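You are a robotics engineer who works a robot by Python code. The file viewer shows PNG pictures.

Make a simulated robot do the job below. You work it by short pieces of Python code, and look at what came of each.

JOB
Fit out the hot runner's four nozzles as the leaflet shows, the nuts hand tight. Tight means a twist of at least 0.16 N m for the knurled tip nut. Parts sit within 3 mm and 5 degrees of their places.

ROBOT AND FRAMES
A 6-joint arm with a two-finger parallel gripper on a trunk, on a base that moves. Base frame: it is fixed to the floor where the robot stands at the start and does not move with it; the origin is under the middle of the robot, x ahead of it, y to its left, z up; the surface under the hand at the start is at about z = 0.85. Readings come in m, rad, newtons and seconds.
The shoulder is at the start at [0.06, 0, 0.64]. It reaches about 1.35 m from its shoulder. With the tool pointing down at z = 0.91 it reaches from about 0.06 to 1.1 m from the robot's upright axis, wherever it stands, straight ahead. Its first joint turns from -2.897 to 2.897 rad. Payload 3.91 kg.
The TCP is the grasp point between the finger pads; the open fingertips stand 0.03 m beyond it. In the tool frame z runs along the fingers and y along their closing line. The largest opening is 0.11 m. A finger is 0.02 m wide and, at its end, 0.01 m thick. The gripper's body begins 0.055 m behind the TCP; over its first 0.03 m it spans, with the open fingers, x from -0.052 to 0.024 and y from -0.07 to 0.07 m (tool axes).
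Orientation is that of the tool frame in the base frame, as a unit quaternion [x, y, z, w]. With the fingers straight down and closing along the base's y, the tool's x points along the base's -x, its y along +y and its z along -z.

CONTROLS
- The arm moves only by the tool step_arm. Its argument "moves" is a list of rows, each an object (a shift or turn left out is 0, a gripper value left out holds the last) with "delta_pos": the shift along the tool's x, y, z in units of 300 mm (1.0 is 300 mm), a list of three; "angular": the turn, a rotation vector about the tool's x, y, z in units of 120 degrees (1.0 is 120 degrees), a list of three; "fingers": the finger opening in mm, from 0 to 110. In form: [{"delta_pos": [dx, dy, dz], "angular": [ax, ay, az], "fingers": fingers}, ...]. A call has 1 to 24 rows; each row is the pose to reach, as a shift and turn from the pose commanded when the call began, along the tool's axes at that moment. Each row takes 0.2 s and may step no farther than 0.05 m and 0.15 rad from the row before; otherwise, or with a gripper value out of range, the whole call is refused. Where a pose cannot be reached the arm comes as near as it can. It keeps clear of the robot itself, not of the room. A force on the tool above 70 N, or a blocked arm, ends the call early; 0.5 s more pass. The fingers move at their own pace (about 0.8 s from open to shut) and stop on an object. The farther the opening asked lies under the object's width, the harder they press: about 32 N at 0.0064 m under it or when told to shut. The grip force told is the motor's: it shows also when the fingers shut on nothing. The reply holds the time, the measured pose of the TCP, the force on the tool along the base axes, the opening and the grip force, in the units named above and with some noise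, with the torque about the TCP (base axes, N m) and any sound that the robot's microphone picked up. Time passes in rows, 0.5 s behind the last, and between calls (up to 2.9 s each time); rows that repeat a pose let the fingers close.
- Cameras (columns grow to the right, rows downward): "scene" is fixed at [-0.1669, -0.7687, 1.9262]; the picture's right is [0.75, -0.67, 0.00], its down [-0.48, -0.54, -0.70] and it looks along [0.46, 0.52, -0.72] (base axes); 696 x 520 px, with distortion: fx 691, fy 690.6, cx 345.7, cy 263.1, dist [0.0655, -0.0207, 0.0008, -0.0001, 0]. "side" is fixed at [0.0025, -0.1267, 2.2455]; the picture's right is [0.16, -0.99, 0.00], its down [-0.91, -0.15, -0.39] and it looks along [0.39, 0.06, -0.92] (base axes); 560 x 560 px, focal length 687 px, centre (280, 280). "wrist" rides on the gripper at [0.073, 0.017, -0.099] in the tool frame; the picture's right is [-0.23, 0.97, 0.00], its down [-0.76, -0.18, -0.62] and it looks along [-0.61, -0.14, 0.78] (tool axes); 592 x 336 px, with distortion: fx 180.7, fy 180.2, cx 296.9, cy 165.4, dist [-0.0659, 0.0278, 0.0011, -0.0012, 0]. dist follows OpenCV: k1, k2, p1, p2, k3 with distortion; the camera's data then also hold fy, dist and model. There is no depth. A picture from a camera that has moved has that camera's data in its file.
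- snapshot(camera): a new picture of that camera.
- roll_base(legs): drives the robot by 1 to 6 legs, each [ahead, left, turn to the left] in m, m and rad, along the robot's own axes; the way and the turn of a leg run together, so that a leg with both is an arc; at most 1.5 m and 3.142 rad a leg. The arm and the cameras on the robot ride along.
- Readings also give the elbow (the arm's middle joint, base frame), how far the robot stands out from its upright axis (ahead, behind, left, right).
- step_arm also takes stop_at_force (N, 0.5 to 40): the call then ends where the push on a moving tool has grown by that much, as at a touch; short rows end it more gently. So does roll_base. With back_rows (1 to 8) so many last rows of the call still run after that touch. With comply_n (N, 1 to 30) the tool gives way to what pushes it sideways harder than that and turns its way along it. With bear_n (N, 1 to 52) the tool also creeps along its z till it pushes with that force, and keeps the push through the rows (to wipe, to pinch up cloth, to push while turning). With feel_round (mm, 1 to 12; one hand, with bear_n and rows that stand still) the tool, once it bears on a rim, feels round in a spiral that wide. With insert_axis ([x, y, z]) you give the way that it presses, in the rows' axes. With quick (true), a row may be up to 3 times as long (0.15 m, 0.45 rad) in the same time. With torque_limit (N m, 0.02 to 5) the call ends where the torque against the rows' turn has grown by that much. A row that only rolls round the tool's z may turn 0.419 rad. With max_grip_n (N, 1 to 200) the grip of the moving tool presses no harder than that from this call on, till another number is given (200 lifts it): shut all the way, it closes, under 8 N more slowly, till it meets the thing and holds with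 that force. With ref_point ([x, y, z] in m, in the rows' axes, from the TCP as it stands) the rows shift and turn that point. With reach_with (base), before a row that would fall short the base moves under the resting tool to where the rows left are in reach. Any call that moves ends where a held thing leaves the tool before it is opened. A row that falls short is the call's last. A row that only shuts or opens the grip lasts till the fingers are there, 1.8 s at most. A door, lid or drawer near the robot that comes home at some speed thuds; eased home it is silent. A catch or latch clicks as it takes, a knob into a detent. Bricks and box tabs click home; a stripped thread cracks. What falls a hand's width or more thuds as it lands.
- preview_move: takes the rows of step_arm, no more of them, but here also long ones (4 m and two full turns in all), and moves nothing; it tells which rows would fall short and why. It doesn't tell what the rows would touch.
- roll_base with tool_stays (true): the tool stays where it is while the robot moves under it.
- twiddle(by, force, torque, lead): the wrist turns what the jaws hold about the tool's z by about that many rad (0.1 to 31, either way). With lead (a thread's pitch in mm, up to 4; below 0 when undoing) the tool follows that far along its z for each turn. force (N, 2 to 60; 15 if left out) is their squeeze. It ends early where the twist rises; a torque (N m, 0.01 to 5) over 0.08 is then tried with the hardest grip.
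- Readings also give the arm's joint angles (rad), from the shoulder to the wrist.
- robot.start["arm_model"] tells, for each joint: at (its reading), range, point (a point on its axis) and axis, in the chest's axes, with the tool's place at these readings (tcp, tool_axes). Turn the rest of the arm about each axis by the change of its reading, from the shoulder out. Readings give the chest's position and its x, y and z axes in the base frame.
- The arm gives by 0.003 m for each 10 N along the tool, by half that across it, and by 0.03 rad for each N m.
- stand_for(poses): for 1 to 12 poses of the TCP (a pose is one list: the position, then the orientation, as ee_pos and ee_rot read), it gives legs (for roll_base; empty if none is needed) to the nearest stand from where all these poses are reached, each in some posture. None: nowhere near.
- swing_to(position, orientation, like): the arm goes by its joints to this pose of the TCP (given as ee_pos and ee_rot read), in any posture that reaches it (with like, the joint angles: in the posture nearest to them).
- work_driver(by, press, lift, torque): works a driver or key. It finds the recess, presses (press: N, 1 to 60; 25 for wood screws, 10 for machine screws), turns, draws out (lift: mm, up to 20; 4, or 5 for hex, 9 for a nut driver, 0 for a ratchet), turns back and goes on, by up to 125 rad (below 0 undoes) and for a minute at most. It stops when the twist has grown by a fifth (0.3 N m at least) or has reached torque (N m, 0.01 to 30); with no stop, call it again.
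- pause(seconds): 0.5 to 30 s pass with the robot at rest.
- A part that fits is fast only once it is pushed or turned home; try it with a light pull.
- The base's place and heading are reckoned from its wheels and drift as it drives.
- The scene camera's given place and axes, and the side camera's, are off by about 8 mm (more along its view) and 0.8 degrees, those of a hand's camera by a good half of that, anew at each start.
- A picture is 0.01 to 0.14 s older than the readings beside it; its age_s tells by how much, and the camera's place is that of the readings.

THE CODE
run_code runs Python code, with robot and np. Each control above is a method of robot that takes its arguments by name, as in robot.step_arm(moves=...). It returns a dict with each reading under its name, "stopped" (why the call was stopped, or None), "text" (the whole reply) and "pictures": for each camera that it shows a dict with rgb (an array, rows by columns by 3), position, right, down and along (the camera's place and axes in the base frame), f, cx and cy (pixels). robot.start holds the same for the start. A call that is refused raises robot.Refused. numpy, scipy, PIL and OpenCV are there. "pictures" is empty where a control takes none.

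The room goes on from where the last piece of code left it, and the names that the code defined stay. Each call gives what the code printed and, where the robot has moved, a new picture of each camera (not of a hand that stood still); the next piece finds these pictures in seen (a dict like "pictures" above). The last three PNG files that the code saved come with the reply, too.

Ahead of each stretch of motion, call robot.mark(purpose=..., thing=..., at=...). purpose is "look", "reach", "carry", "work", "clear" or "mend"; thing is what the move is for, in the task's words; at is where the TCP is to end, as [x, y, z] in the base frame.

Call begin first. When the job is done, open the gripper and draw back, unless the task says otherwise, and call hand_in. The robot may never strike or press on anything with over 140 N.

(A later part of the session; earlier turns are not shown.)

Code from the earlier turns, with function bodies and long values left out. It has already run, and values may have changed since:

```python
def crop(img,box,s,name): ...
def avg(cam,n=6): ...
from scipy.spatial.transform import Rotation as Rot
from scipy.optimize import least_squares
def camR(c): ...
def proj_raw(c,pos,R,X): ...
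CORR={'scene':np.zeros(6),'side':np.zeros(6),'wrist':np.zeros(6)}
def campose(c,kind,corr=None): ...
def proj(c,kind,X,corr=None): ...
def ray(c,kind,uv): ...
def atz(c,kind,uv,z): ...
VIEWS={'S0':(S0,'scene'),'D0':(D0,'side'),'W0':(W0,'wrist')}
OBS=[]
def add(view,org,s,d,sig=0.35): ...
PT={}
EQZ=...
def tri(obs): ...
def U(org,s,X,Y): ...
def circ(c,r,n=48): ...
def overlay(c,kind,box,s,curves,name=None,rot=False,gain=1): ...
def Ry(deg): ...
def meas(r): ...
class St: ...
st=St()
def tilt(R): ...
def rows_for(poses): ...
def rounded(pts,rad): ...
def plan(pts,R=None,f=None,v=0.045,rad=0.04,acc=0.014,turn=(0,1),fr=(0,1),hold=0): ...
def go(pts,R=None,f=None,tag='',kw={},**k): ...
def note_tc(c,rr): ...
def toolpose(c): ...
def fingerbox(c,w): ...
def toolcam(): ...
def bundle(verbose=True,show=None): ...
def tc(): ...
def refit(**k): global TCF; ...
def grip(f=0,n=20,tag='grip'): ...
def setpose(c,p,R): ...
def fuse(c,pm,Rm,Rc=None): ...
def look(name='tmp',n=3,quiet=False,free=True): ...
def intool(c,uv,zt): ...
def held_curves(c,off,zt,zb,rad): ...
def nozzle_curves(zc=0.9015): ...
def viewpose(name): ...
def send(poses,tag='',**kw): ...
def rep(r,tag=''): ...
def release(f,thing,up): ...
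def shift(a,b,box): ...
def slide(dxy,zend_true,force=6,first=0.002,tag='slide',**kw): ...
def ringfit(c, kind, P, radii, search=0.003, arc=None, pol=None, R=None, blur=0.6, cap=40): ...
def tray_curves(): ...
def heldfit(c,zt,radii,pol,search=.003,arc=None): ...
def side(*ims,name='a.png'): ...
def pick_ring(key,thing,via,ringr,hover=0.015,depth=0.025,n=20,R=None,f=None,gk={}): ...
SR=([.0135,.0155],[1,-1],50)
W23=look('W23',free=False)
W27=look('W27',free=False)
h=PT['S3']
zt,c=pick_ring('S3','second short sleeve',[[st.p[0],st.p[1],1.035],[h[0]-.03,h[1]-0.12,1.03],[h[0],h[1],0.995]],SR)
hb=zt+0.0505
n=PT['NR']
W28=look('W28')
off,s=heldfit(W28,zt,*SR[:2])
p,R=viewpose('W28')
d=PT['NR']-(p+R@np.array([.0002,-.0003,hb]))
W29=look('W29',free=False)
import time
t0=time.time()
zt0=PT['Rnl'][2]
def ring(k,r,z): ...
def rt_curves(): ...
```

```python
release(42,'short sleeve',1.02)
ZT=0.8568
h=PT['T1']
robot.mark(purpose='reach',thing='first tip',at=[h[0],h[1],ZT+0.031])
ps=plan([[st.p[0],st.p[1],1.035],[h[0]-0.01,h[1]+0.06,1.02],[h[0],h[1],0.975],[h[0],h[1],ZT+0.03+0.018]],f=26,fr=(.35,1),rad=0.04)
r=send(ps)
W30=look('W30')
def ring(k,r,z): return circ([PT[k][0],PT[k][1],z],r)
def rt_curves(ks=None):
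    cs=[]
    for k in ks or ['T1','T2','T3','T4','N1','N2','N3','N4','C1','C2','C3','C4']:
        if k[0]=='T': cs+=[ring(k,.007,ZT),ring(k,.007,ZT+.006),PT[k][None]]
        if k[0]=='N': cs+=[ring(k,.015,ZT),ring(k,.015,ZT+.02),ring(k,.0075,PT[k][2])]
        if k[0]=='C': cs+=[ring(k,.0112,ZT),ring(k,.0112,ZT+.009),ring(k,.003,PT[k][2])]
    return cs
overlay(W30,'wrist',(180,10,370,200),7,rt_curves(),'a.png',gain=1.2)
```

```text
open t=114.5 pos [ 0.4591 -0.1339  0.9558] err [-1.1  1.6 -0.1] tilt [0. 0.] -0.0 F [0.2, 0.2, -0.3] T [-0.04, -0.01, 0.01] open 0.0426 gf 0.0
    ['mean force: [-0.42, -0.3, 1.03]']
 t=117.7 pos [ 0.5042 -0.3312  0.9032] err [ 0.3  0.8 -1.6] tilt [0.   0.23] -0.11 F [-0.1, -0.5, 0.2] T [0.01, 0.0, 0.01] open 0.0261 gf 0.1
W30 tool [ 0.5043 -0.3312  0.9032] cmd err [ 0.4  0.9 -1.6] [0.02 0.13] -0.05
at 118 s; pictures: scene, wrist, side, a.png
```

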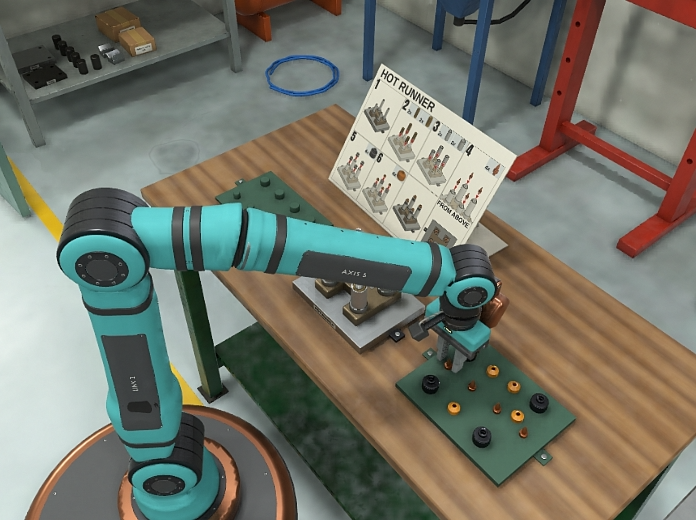

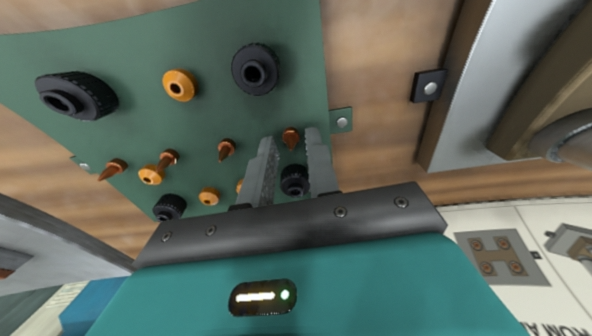

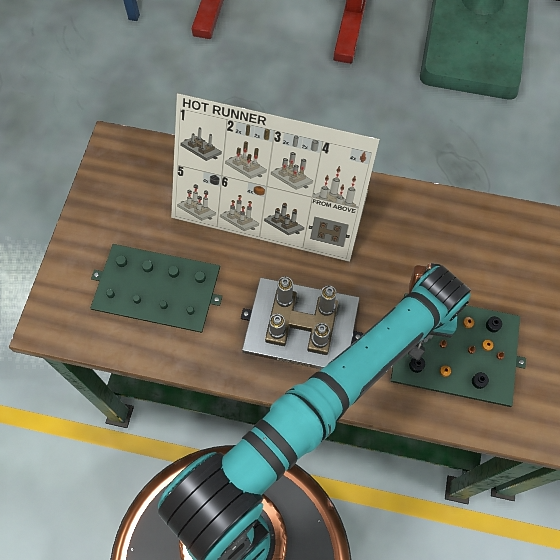

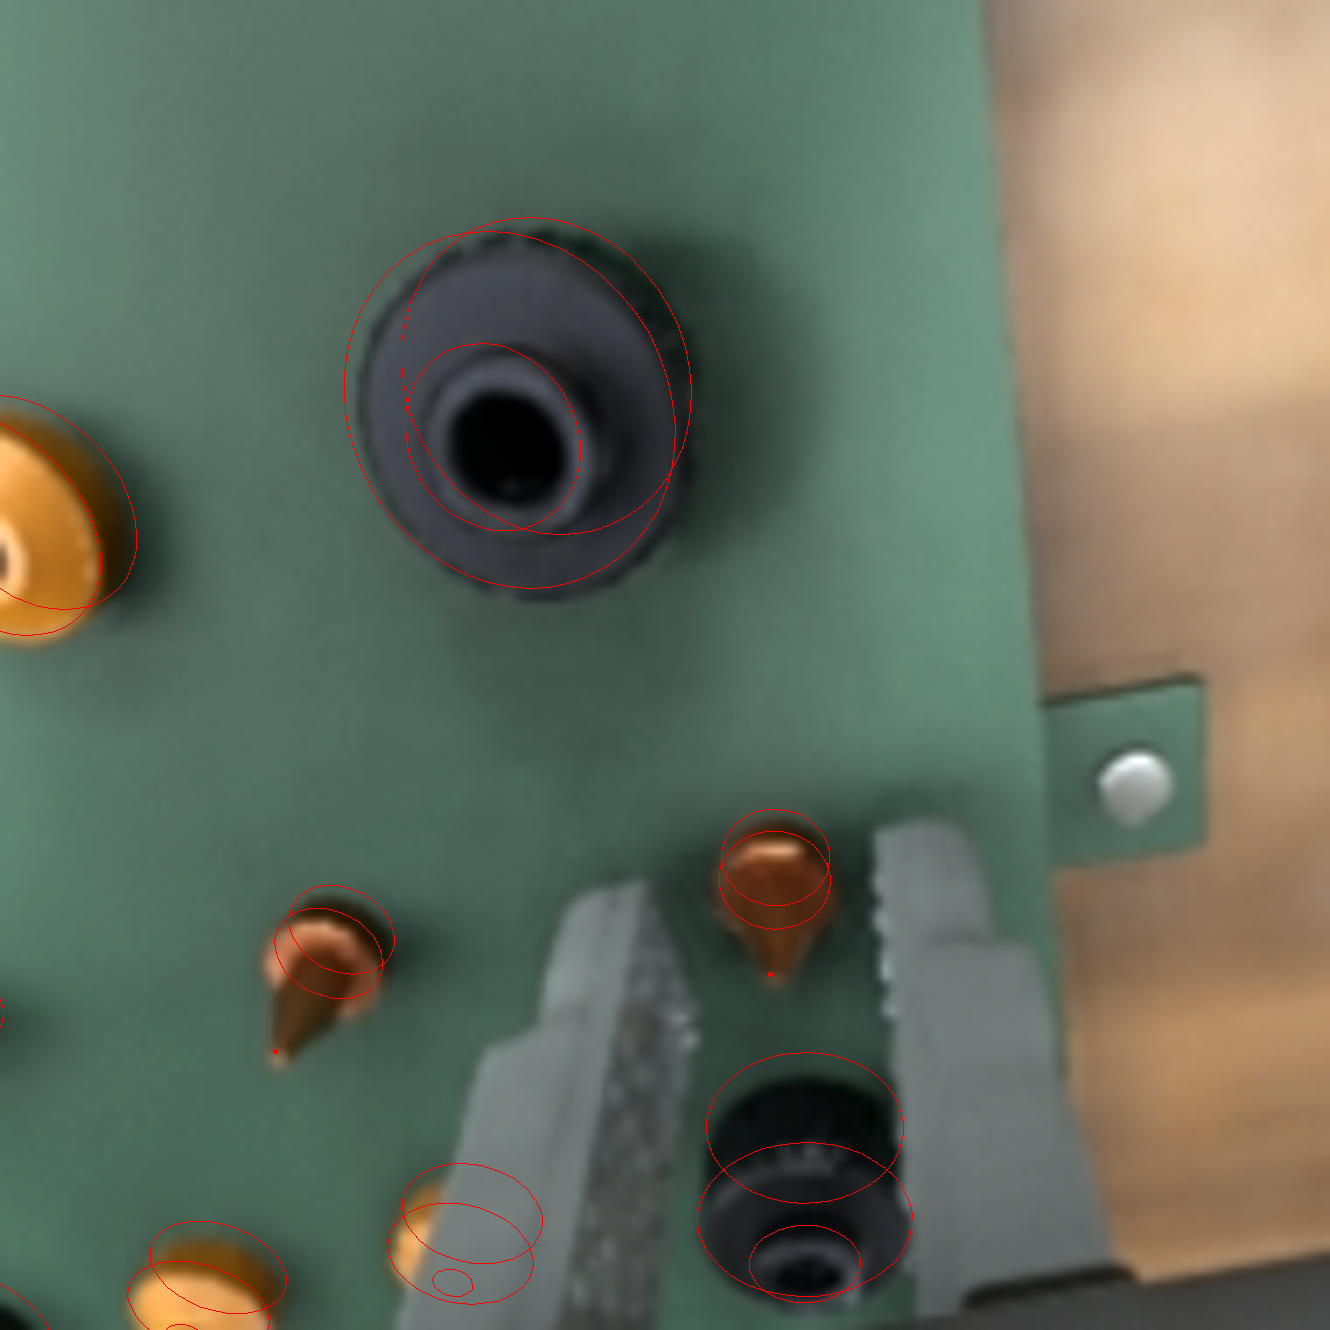

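```python
add('W30',(180,10),7,dict(N2=(508,447),T1=(776,982),T2=(279,1061),N1=(808,1274),bRL=(1136,787)),0.35)
p,R=viewpose('W30'); print(p, R.T@(PT['T1']-p))
T=intool(W30,U((180,10),7,776,982),st.tp[2]-PT['T1'][2]); print('apex in tool',T)
d=st.R@T
r=slide([d[0],d[1]],ZT+0.0312,force=3,first=0.003)
r=grip(0,15)
W31=look('W31',free=False)
overlay(W31,'wrist',(240,90,360,200),9,rt_curves(['T1'])+fingerbox(W31,r['opening']),'a.png',gain=1.5)
```

```text
[ 0.5037 -0.3317  0.9025] [-0.0002 -0.0004  0.0182]
apex in tool [-0.0007 -0.0006  0.019 ]
slide t=119.3 pos [ 0.5048 -0.3313  0.8927] err [0.3 1.3 3.1] tilt [0.   0.23] -0.11 F [-0.5, 0.8, 1.7] T [-0.01, 0.04, -0.01] open 0.026 gf 0.1
    ["stopped in row 4: the force on the tool changed by as much as was asked; the commanded pose now lies on the row's line, as far along as the tool got"]
grip t=120.5 pos [ 0.5052 -0.3316  0.8927] err [0.7 1.  0. ] tilt [0.11 0.11] -0.11 F [0.3, -0.9, 1.1] T [-0.05, -0.04, 0.02] open 0.0136 gf 13.4
    ['mean force: [-0.58, 0.08, 1.49]']
W31 tool [ 0.5054 -0.3314  0.8923] cmd err [ 0.8  1.2 -0.4] [0.13 0.08] -0.04
at 121 s; pictures: scene, wrist, side, a.png
```

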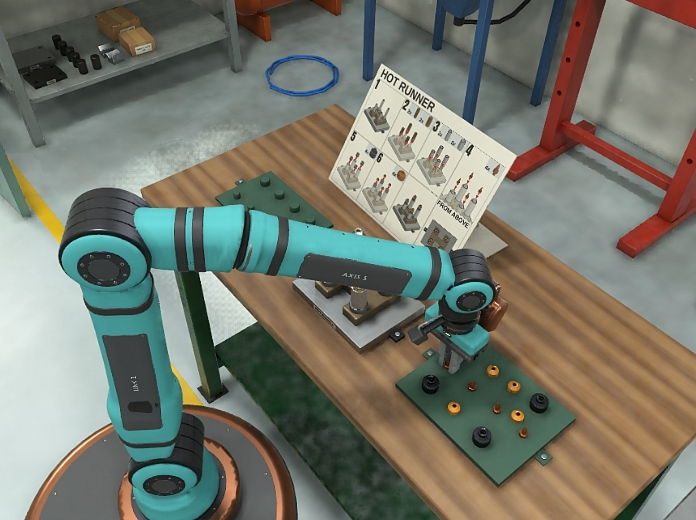

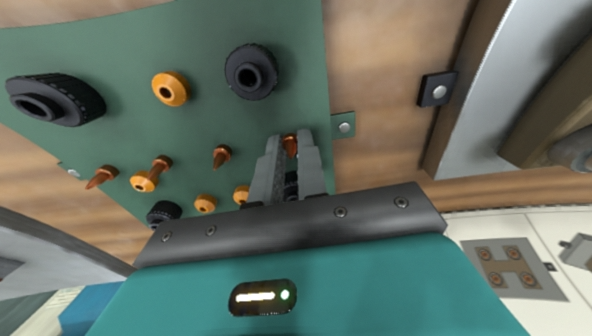

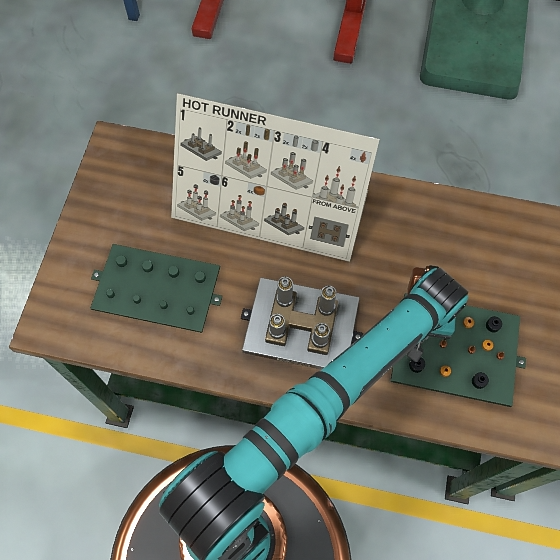

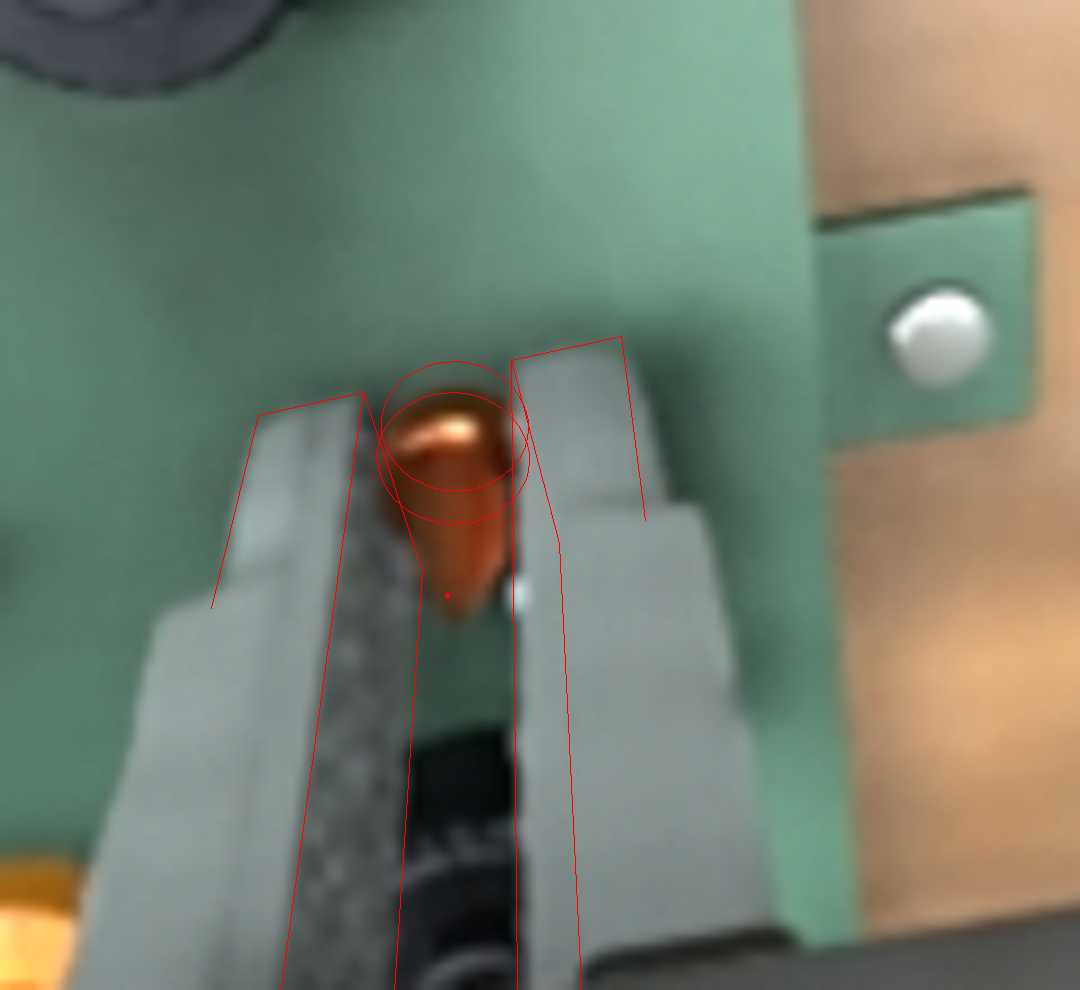

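```python
def marks(c,box,s,ks,name,gain=1.2):
    overlay(c,'wrist',box,s,[PT[k][None] for k in ks],name,gain=gain)
ks=['T2','T3','T4','N2','N4','C4','C3','C2','N3','bRL','bMR','Pfr','Rnl','bRR']
marks(W31,(0,20,290,240),5,ks,'a.png'); marks(W31,(290,20,500,220),5,ks,'b.png'); marks(W30,(20,20,480,240),3.4,ks,'c.png')
```

```text
at 121 s; pictures: a.png, b.png, c.png
```

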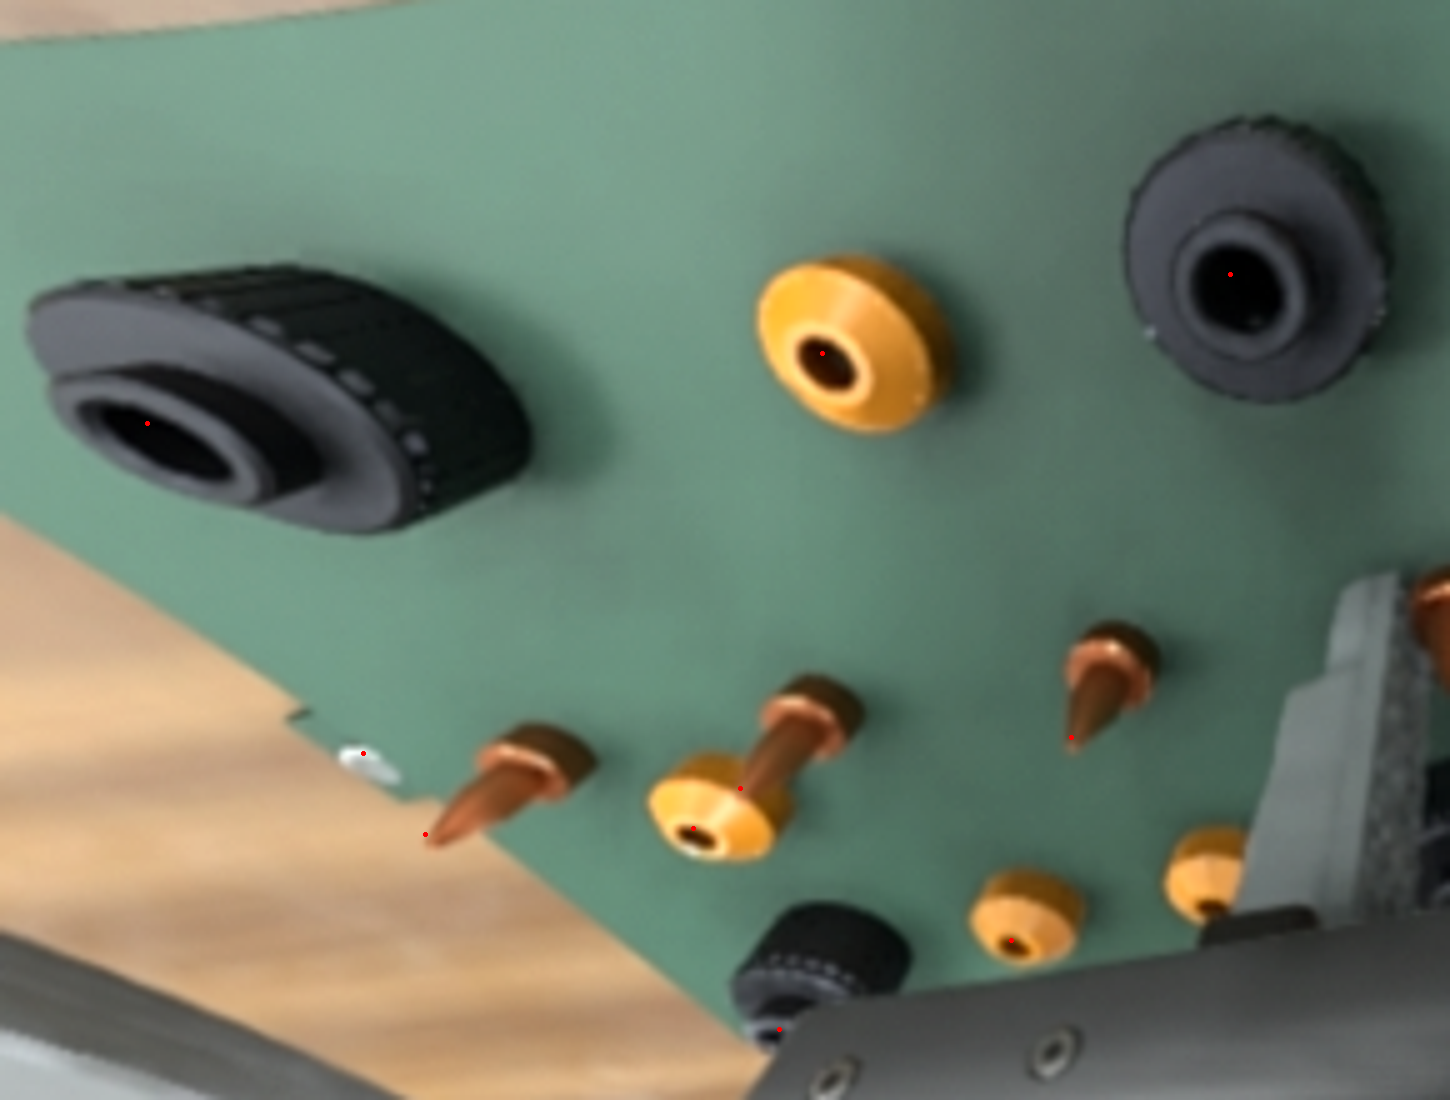

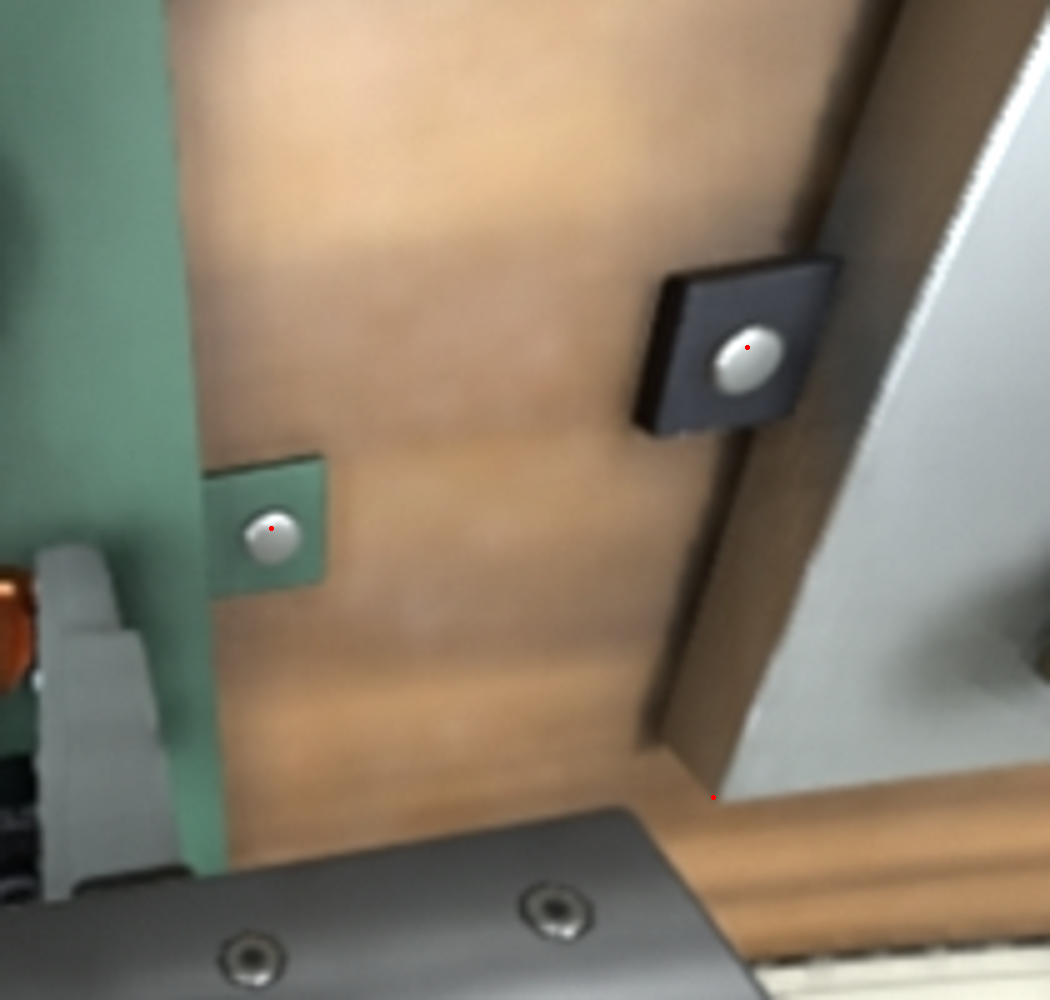

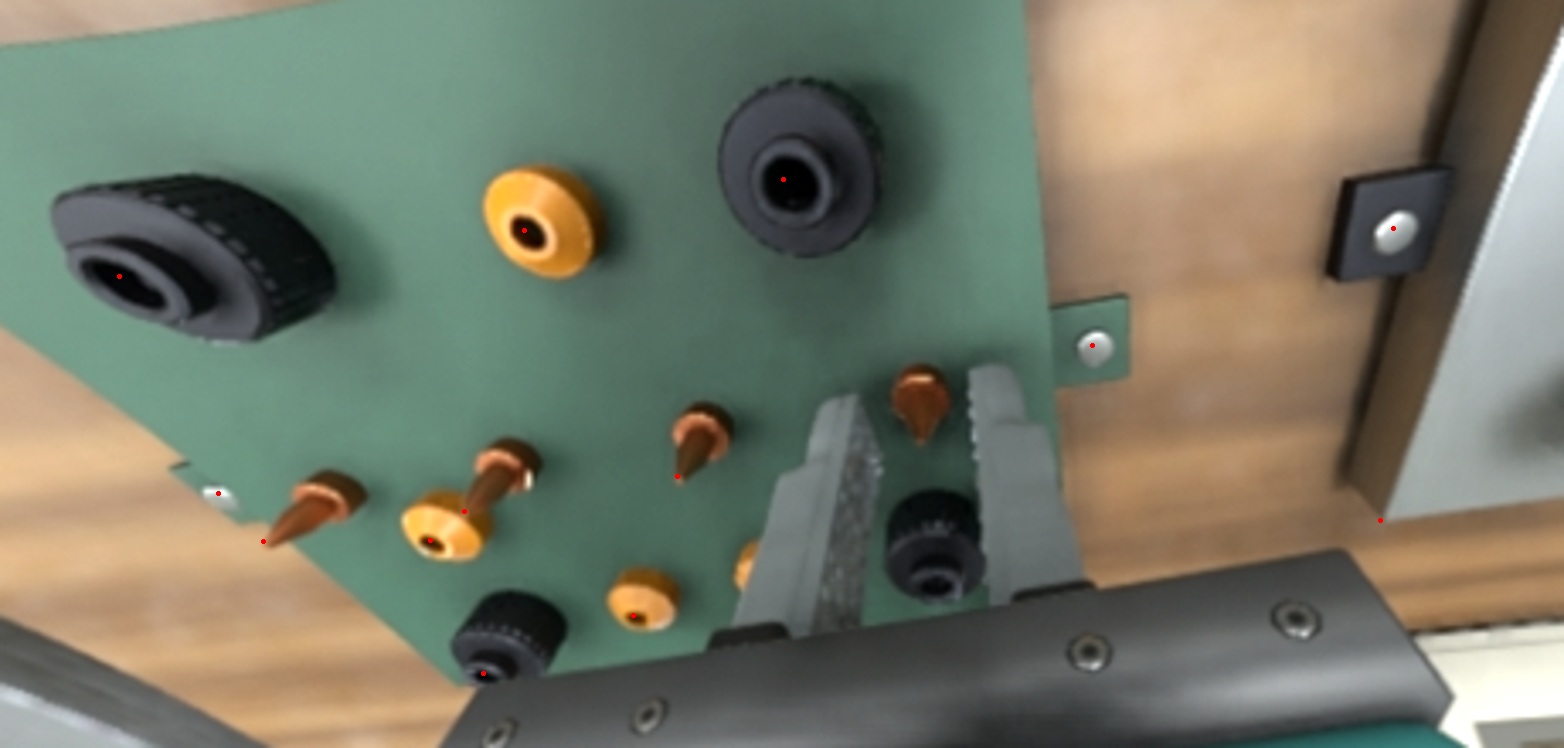

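```python
add('W31',(0,20),5,dict(N2=(1238,287),N4=(155,439),C4=(828,363),C3=(695,838),C2=(1013,947),T2=(1072,748),T4=(430,845),bRR=(369,764)),0.35)
add('W31',(290,20),5,dict(bRL=(273,537),bMR=(748,359),Pfr=(717,803)),0.35)
add('W30',(20,20),3.4,dict(N4=(124,283),C4=(529,234),C3=(432,544),C2=(636,619),T4=(267,545),N3=(486,677),bMR=(1396,232),Pfr=(1387,521)),0.4)
def viewpose(name,sp=.001):
    c=VIEWS[name][0]; L=[o for o in OBS if o[0]==name]
    X=np.array([PT[o[1]] for o in L]); uv=np.array([o[2] for o in L]); sg=np.array([o[3] for o in L])
    p,R=toolpose(c); cc=dict(c)
    def f(x):
        setpose(cc,p+x[:3],Rot.from_rotvec(x[3:]).as_matrix()@R)
        return np.r_[((proj(cc,'wrist',X)-uv)/sg[:,None]).ravel(),x[:3]/sp,x[3:]/.0012]
    x=least_squares(f,np.zeros(6),x_scale=.001,loss='soft_l1').x
    return p+x[:3],Rot.from_rotvec(x[3:]).as_matrix()@R
def refined(name):
    c=dict(VIEWS[name][0]); setpose(c,*viewpose(name)); return c
c=refined('W31'); print(toolpose(c)[0],tilt(toolpose(c)[1]),toolpose(W31)[0])
cs=[]
for k in['T2','T3','T4']: cs+=[ring(k,.007,.858),ring(k,.007,.8645)]
for k in['N4']: cs+=[ring(k,.015,.858),ring(k,.015,.878)]
overlay(c,'wrist',(0,60,250,200),6,cs,'a.png',gain=1.3)
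Sx=avg('scene'); overlay(Sx,'scene',(425,330,480,385),16,fingerbox(c,.0136),'b.png',gain=1.3)
```

```text
[ 0.504  -0.3316  0.8915] (array([0.11, 0.13]), np.float64(-0.09)) [ 0.5054 -0.3314  0.8923]
at 121 s; pictures: a.png, b.png
```

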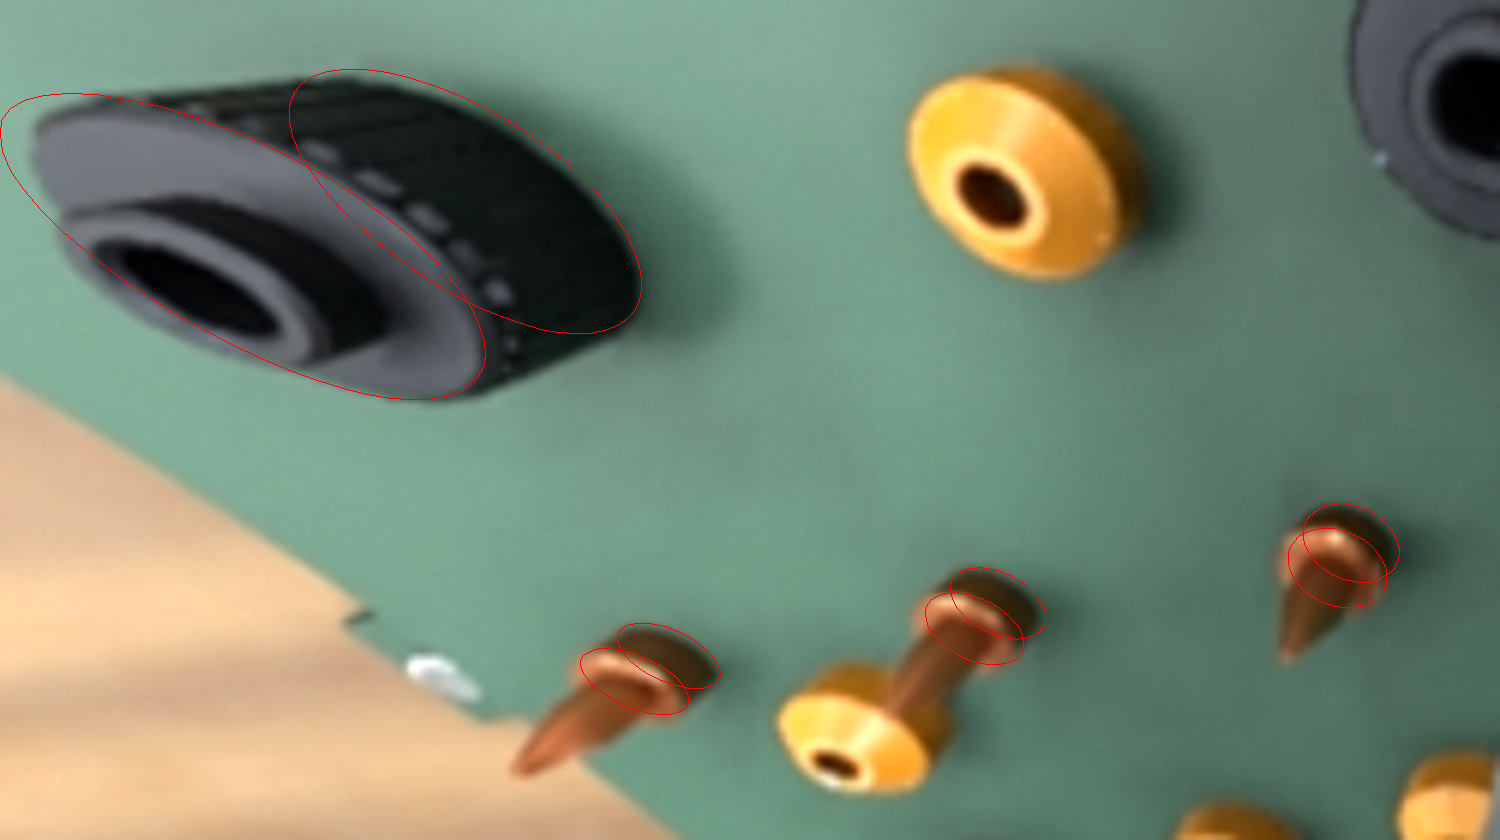

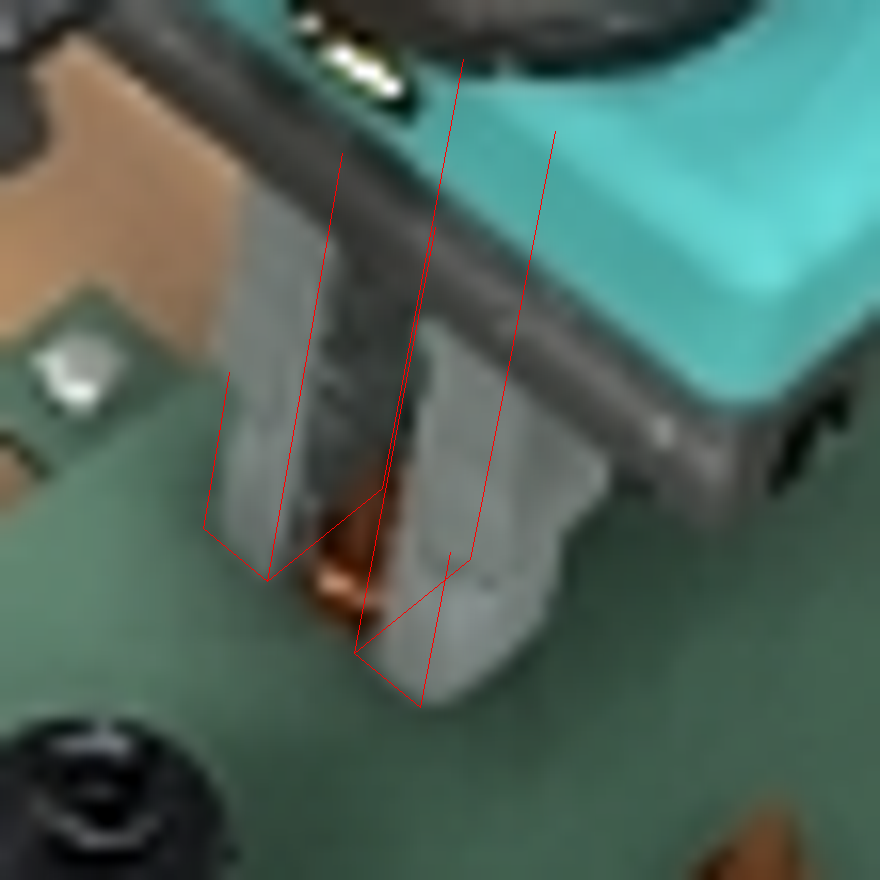

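```python
zap=0.8915-0.8843; zfb=0.0335
print('apex',intool(W31,U((240,90),9,457,617),zap))
n=PT['FL']
robot.mark(purpose='carry',thing='first tip',at=[n[0],n[1],n[2]+zfb])
r=go([[st.p[0],st.p[1],0.975],[0.52,-0.23,1.055],[n[0],n[1]-0.035,1.06],[n[0],n[1],n[2]+zfb+0.018]],rad=0.05,hold=1)
W32=look('W32')
overlay(W32,'wrist',(160,0,360,190),7,nozzle_curves(),'a.png',gain=1.1)
Sx=avg('scene'); overlay(Sx,'scene',(335,195,385,250),14,nozzle_curves(),'b.png',gain=1.3)
```

```text
apex [-0.0002 -0.0003  0.0072]
 t=124.0 pos [ 0.5347 -0.044   1.0406] err [-1.3  4.9  1. ] tilt [ 0.11 -0.  ] -0.23 F [0.3, 0.1, -0.4] T [-0.01, 0.02, 0.0] open 0.0136 gf 12.9
W32 tool [ 0.5344 -0.0441  1.0408] cmd err [-1.6  4.8  1.2] [0.08 0.02] -0.09
at 124 s; pictures: scene, wrist, side, a.png, b.png
```

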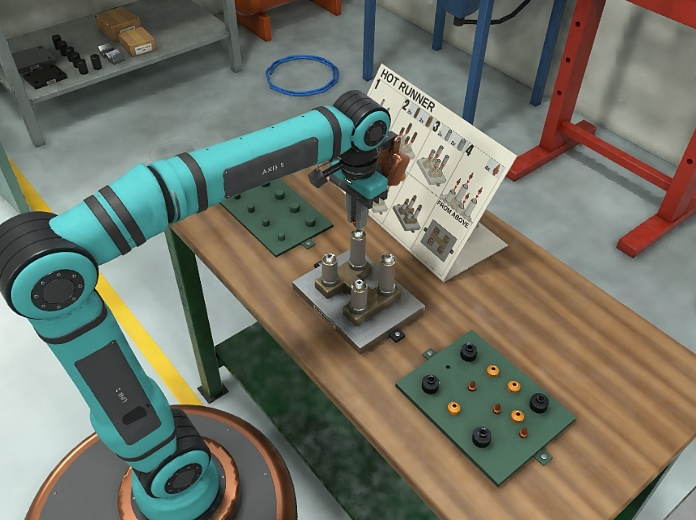

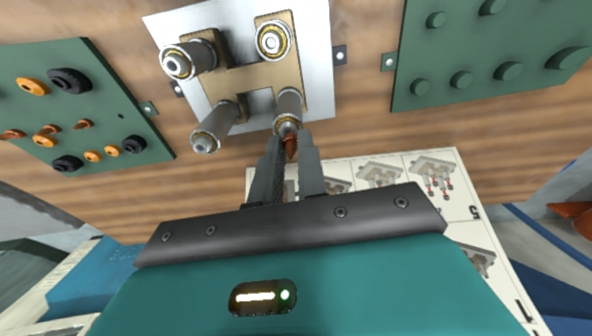

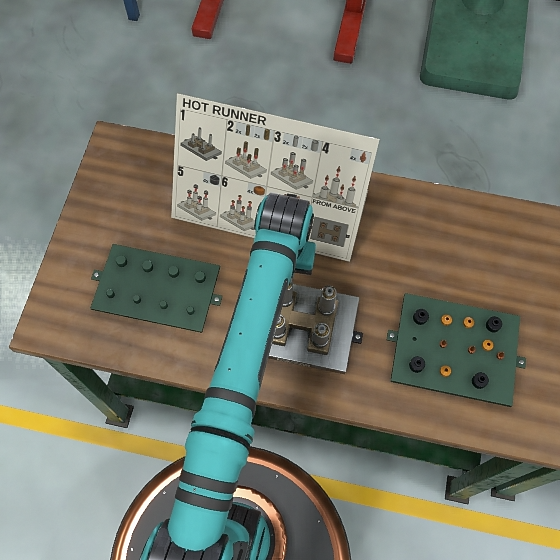

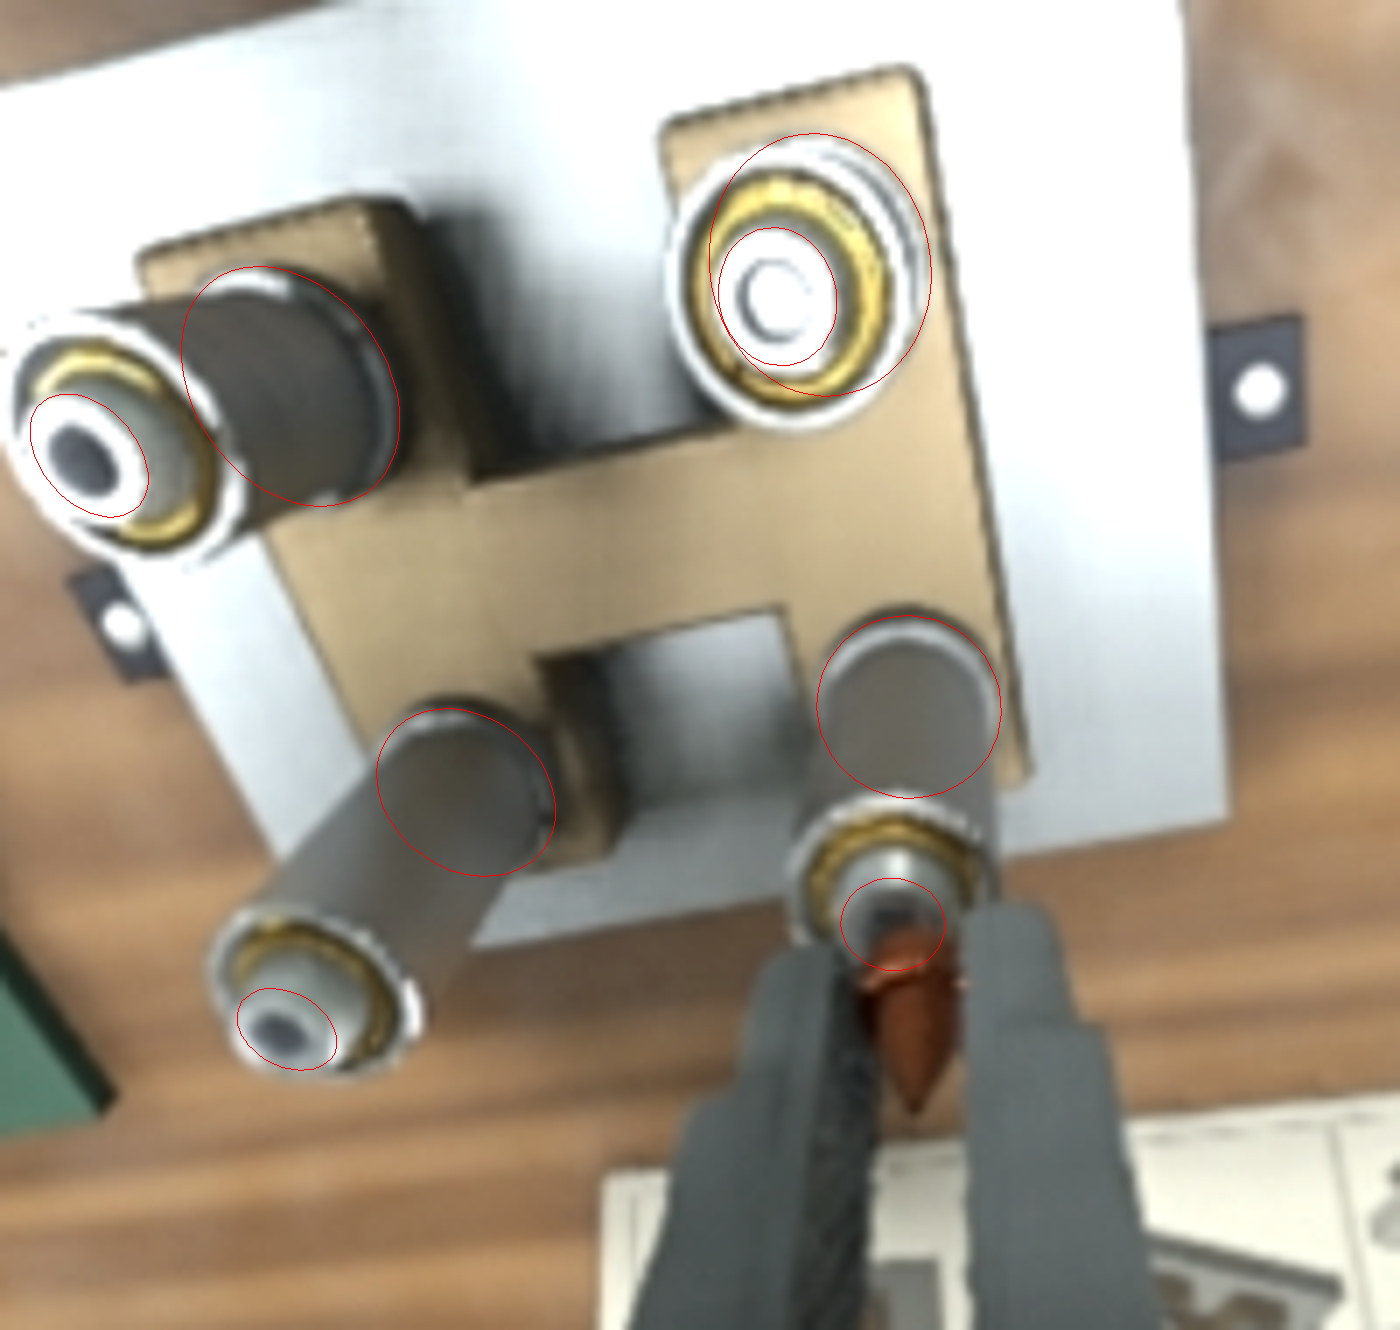

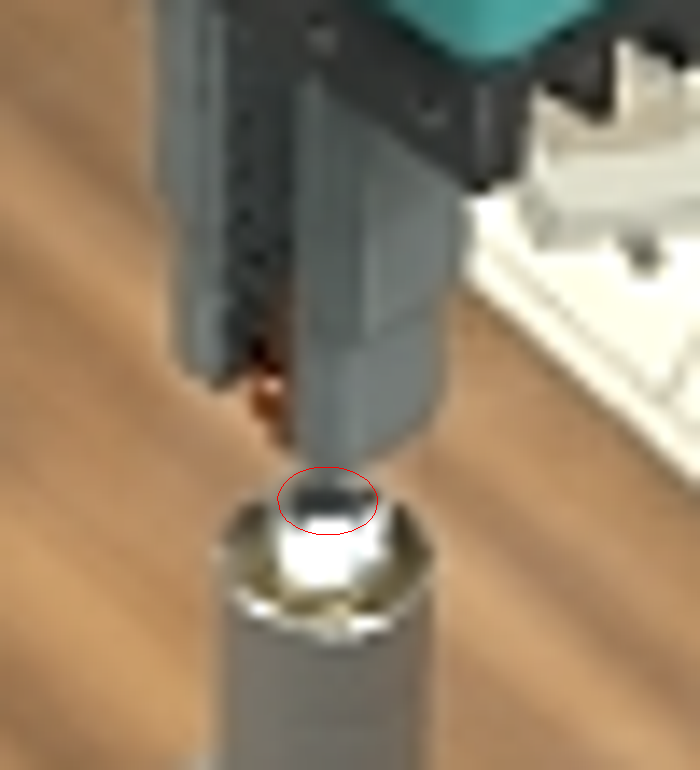

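```python
add('W32',(160,0),7,dict(NR=(84,461),NL=(776,300),FR=(283,1034),Pfl=(1229,818),bML=(1260,390),bMR=(122,624)),0.3)
off=intool(W32,U((160,0),7,915,1108),zap); print('apex',off)
p,R=viewpose('W32'); d=PT['FL']-(p+R@np.array([off[0],off[1],zfb])); print(p,d*1000)
r=go([st.p+np.array([d[0]-0.0004,d[1]+0.0007,-0.007])],acc=0.004)
W33=look('W33')
overlay(W33,'wrist',(160,0,360,190),7,nozzle_curves(),'a.png',gain=1.1)
```

```text
apex [-0.     -0.0003  0.0072]
[ 0.5343 -0.0438  1.04  ] [  1.5944  -4.7936 -18.4082]
 t=125.1 pos [ 0.5383 -0.0518  1.0318] err [ 1.1  1.2 -0.8] tilt [0.11 0.11] -0.23 F [0.3, 0.8, -0.5] T [0.02, -0.01, 0.0] open 0.0136 gf 12.8
W33 tool [ 0.5384 -0.0516  1.0317] cmd err [ 1.2  1.4 -0.9] [0.08 0.05] -0.1
at 125 s; pictures: scene, wrist, side, a.png
```

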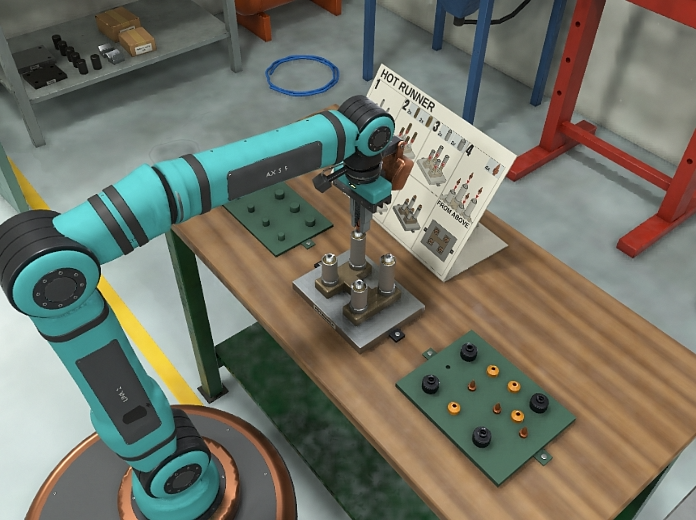

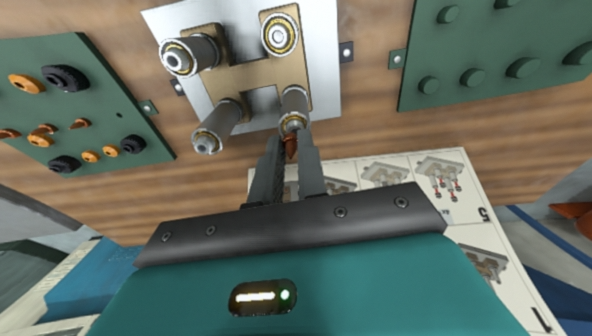

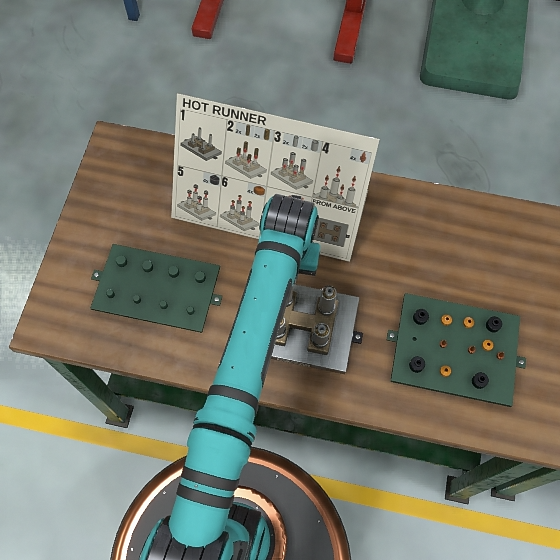

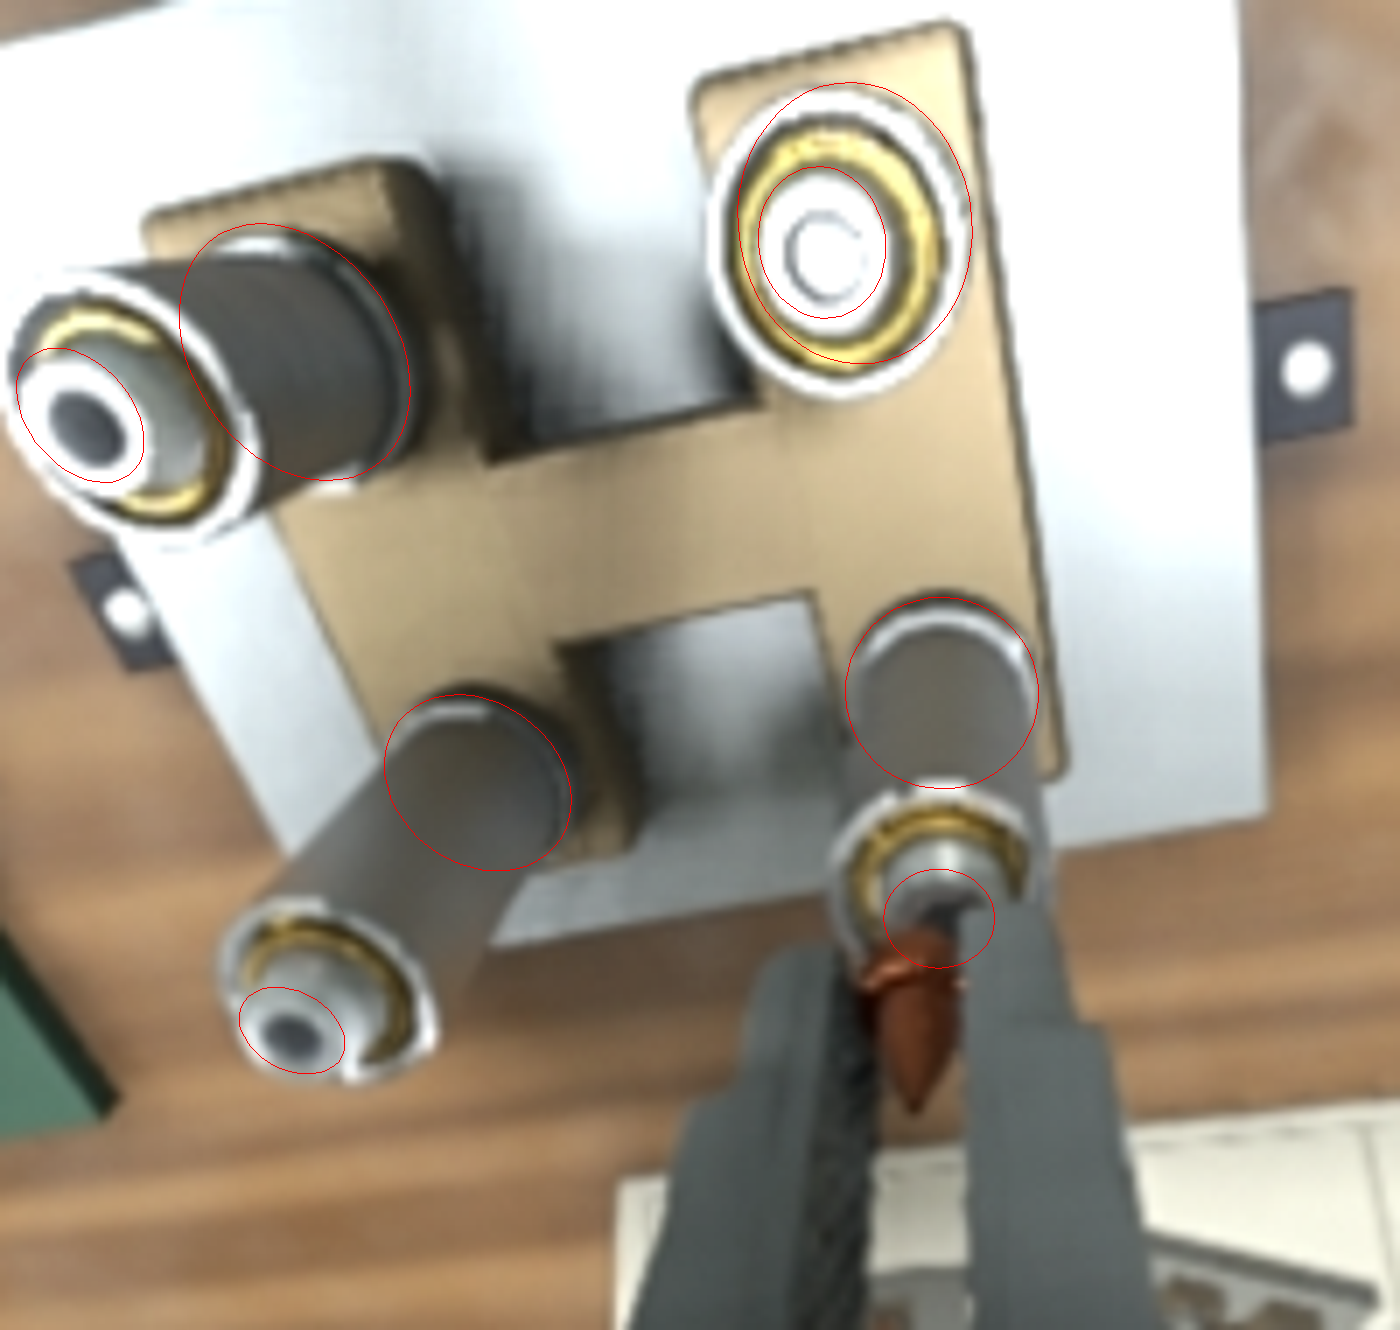

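```python
add('W33',(160,0),7,dict(NR=(86,429),NL=(826,257),FR=(291,1038),Pfl=(1269,813),bML=(1305,369),bMR=(124,613)),0.3)
p,R=viewpose('W33'); d=PT['FL']-(p+R@np.array([off[0],off[1],zfb])); print(p,d*1000,'visual err',(p-st.p)*1000)
st.err=p-st.p
def lower(dxy,zend_true,force=4,pre=0.0,step=0.002,tag='lower',**kw):
    x,y=st.p[:2]+np.array(dxy); z0=st.p[2]; ze=zend_true-st.err[2]
    n=int(min(21,np.ceil((z0-pre-ze)/step)))
    ps=[(np.array([(x+st.p[0])/2,(y+st.p[1])/2,z0-pre/2]),st.R,None)] if np.hypot(*dxy)>0.0012 else []
    ps+=[(np.array([x,y,z]),st.R,None) for z in np.linspace(z0-pre,ze,n+1)]
    return send(ps,tag,stop_at_force=force,**kw)
r=lower(d[:2],PT['FL'][2]+zfb-0.003)
W34=look('W34',free=False); print('expected',PT['FL'][2]+zfb)
overlay(W34,'wrist',(160,0,360,190),7,nozzle_curves(),'a.png',gain=1.1)
```

```text
[ 0.5373 -0.0514  1.0317] [ -1.3406   2.7639 -10.1035] visual err [ 0.0833  1.5669 -0.8961]
lower t=126.7 pos [ 0.5363 -0.0492  1.0297] err [ 0.5  1.  10.2] tilt [ 0.11 -0.  ] -0.23 F [-0.2, 0.7, -0.3] T [-0.03, 0.03, 0.0] open 0.0136 gf 13.1
    ["stopped in row 6: the force on the tool changed by as much as was asked; the commanded pose now lies on the row's line, as far along as the tool got"]
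W34 tool [ 0.5365 -0.0493  1.0297] cmd err [0.7 0.9 0. ] [0.08 0.02] -0.12
expected 1.0216251968268824
at 127 s; pictures: scene, wrist, side, a.png
```

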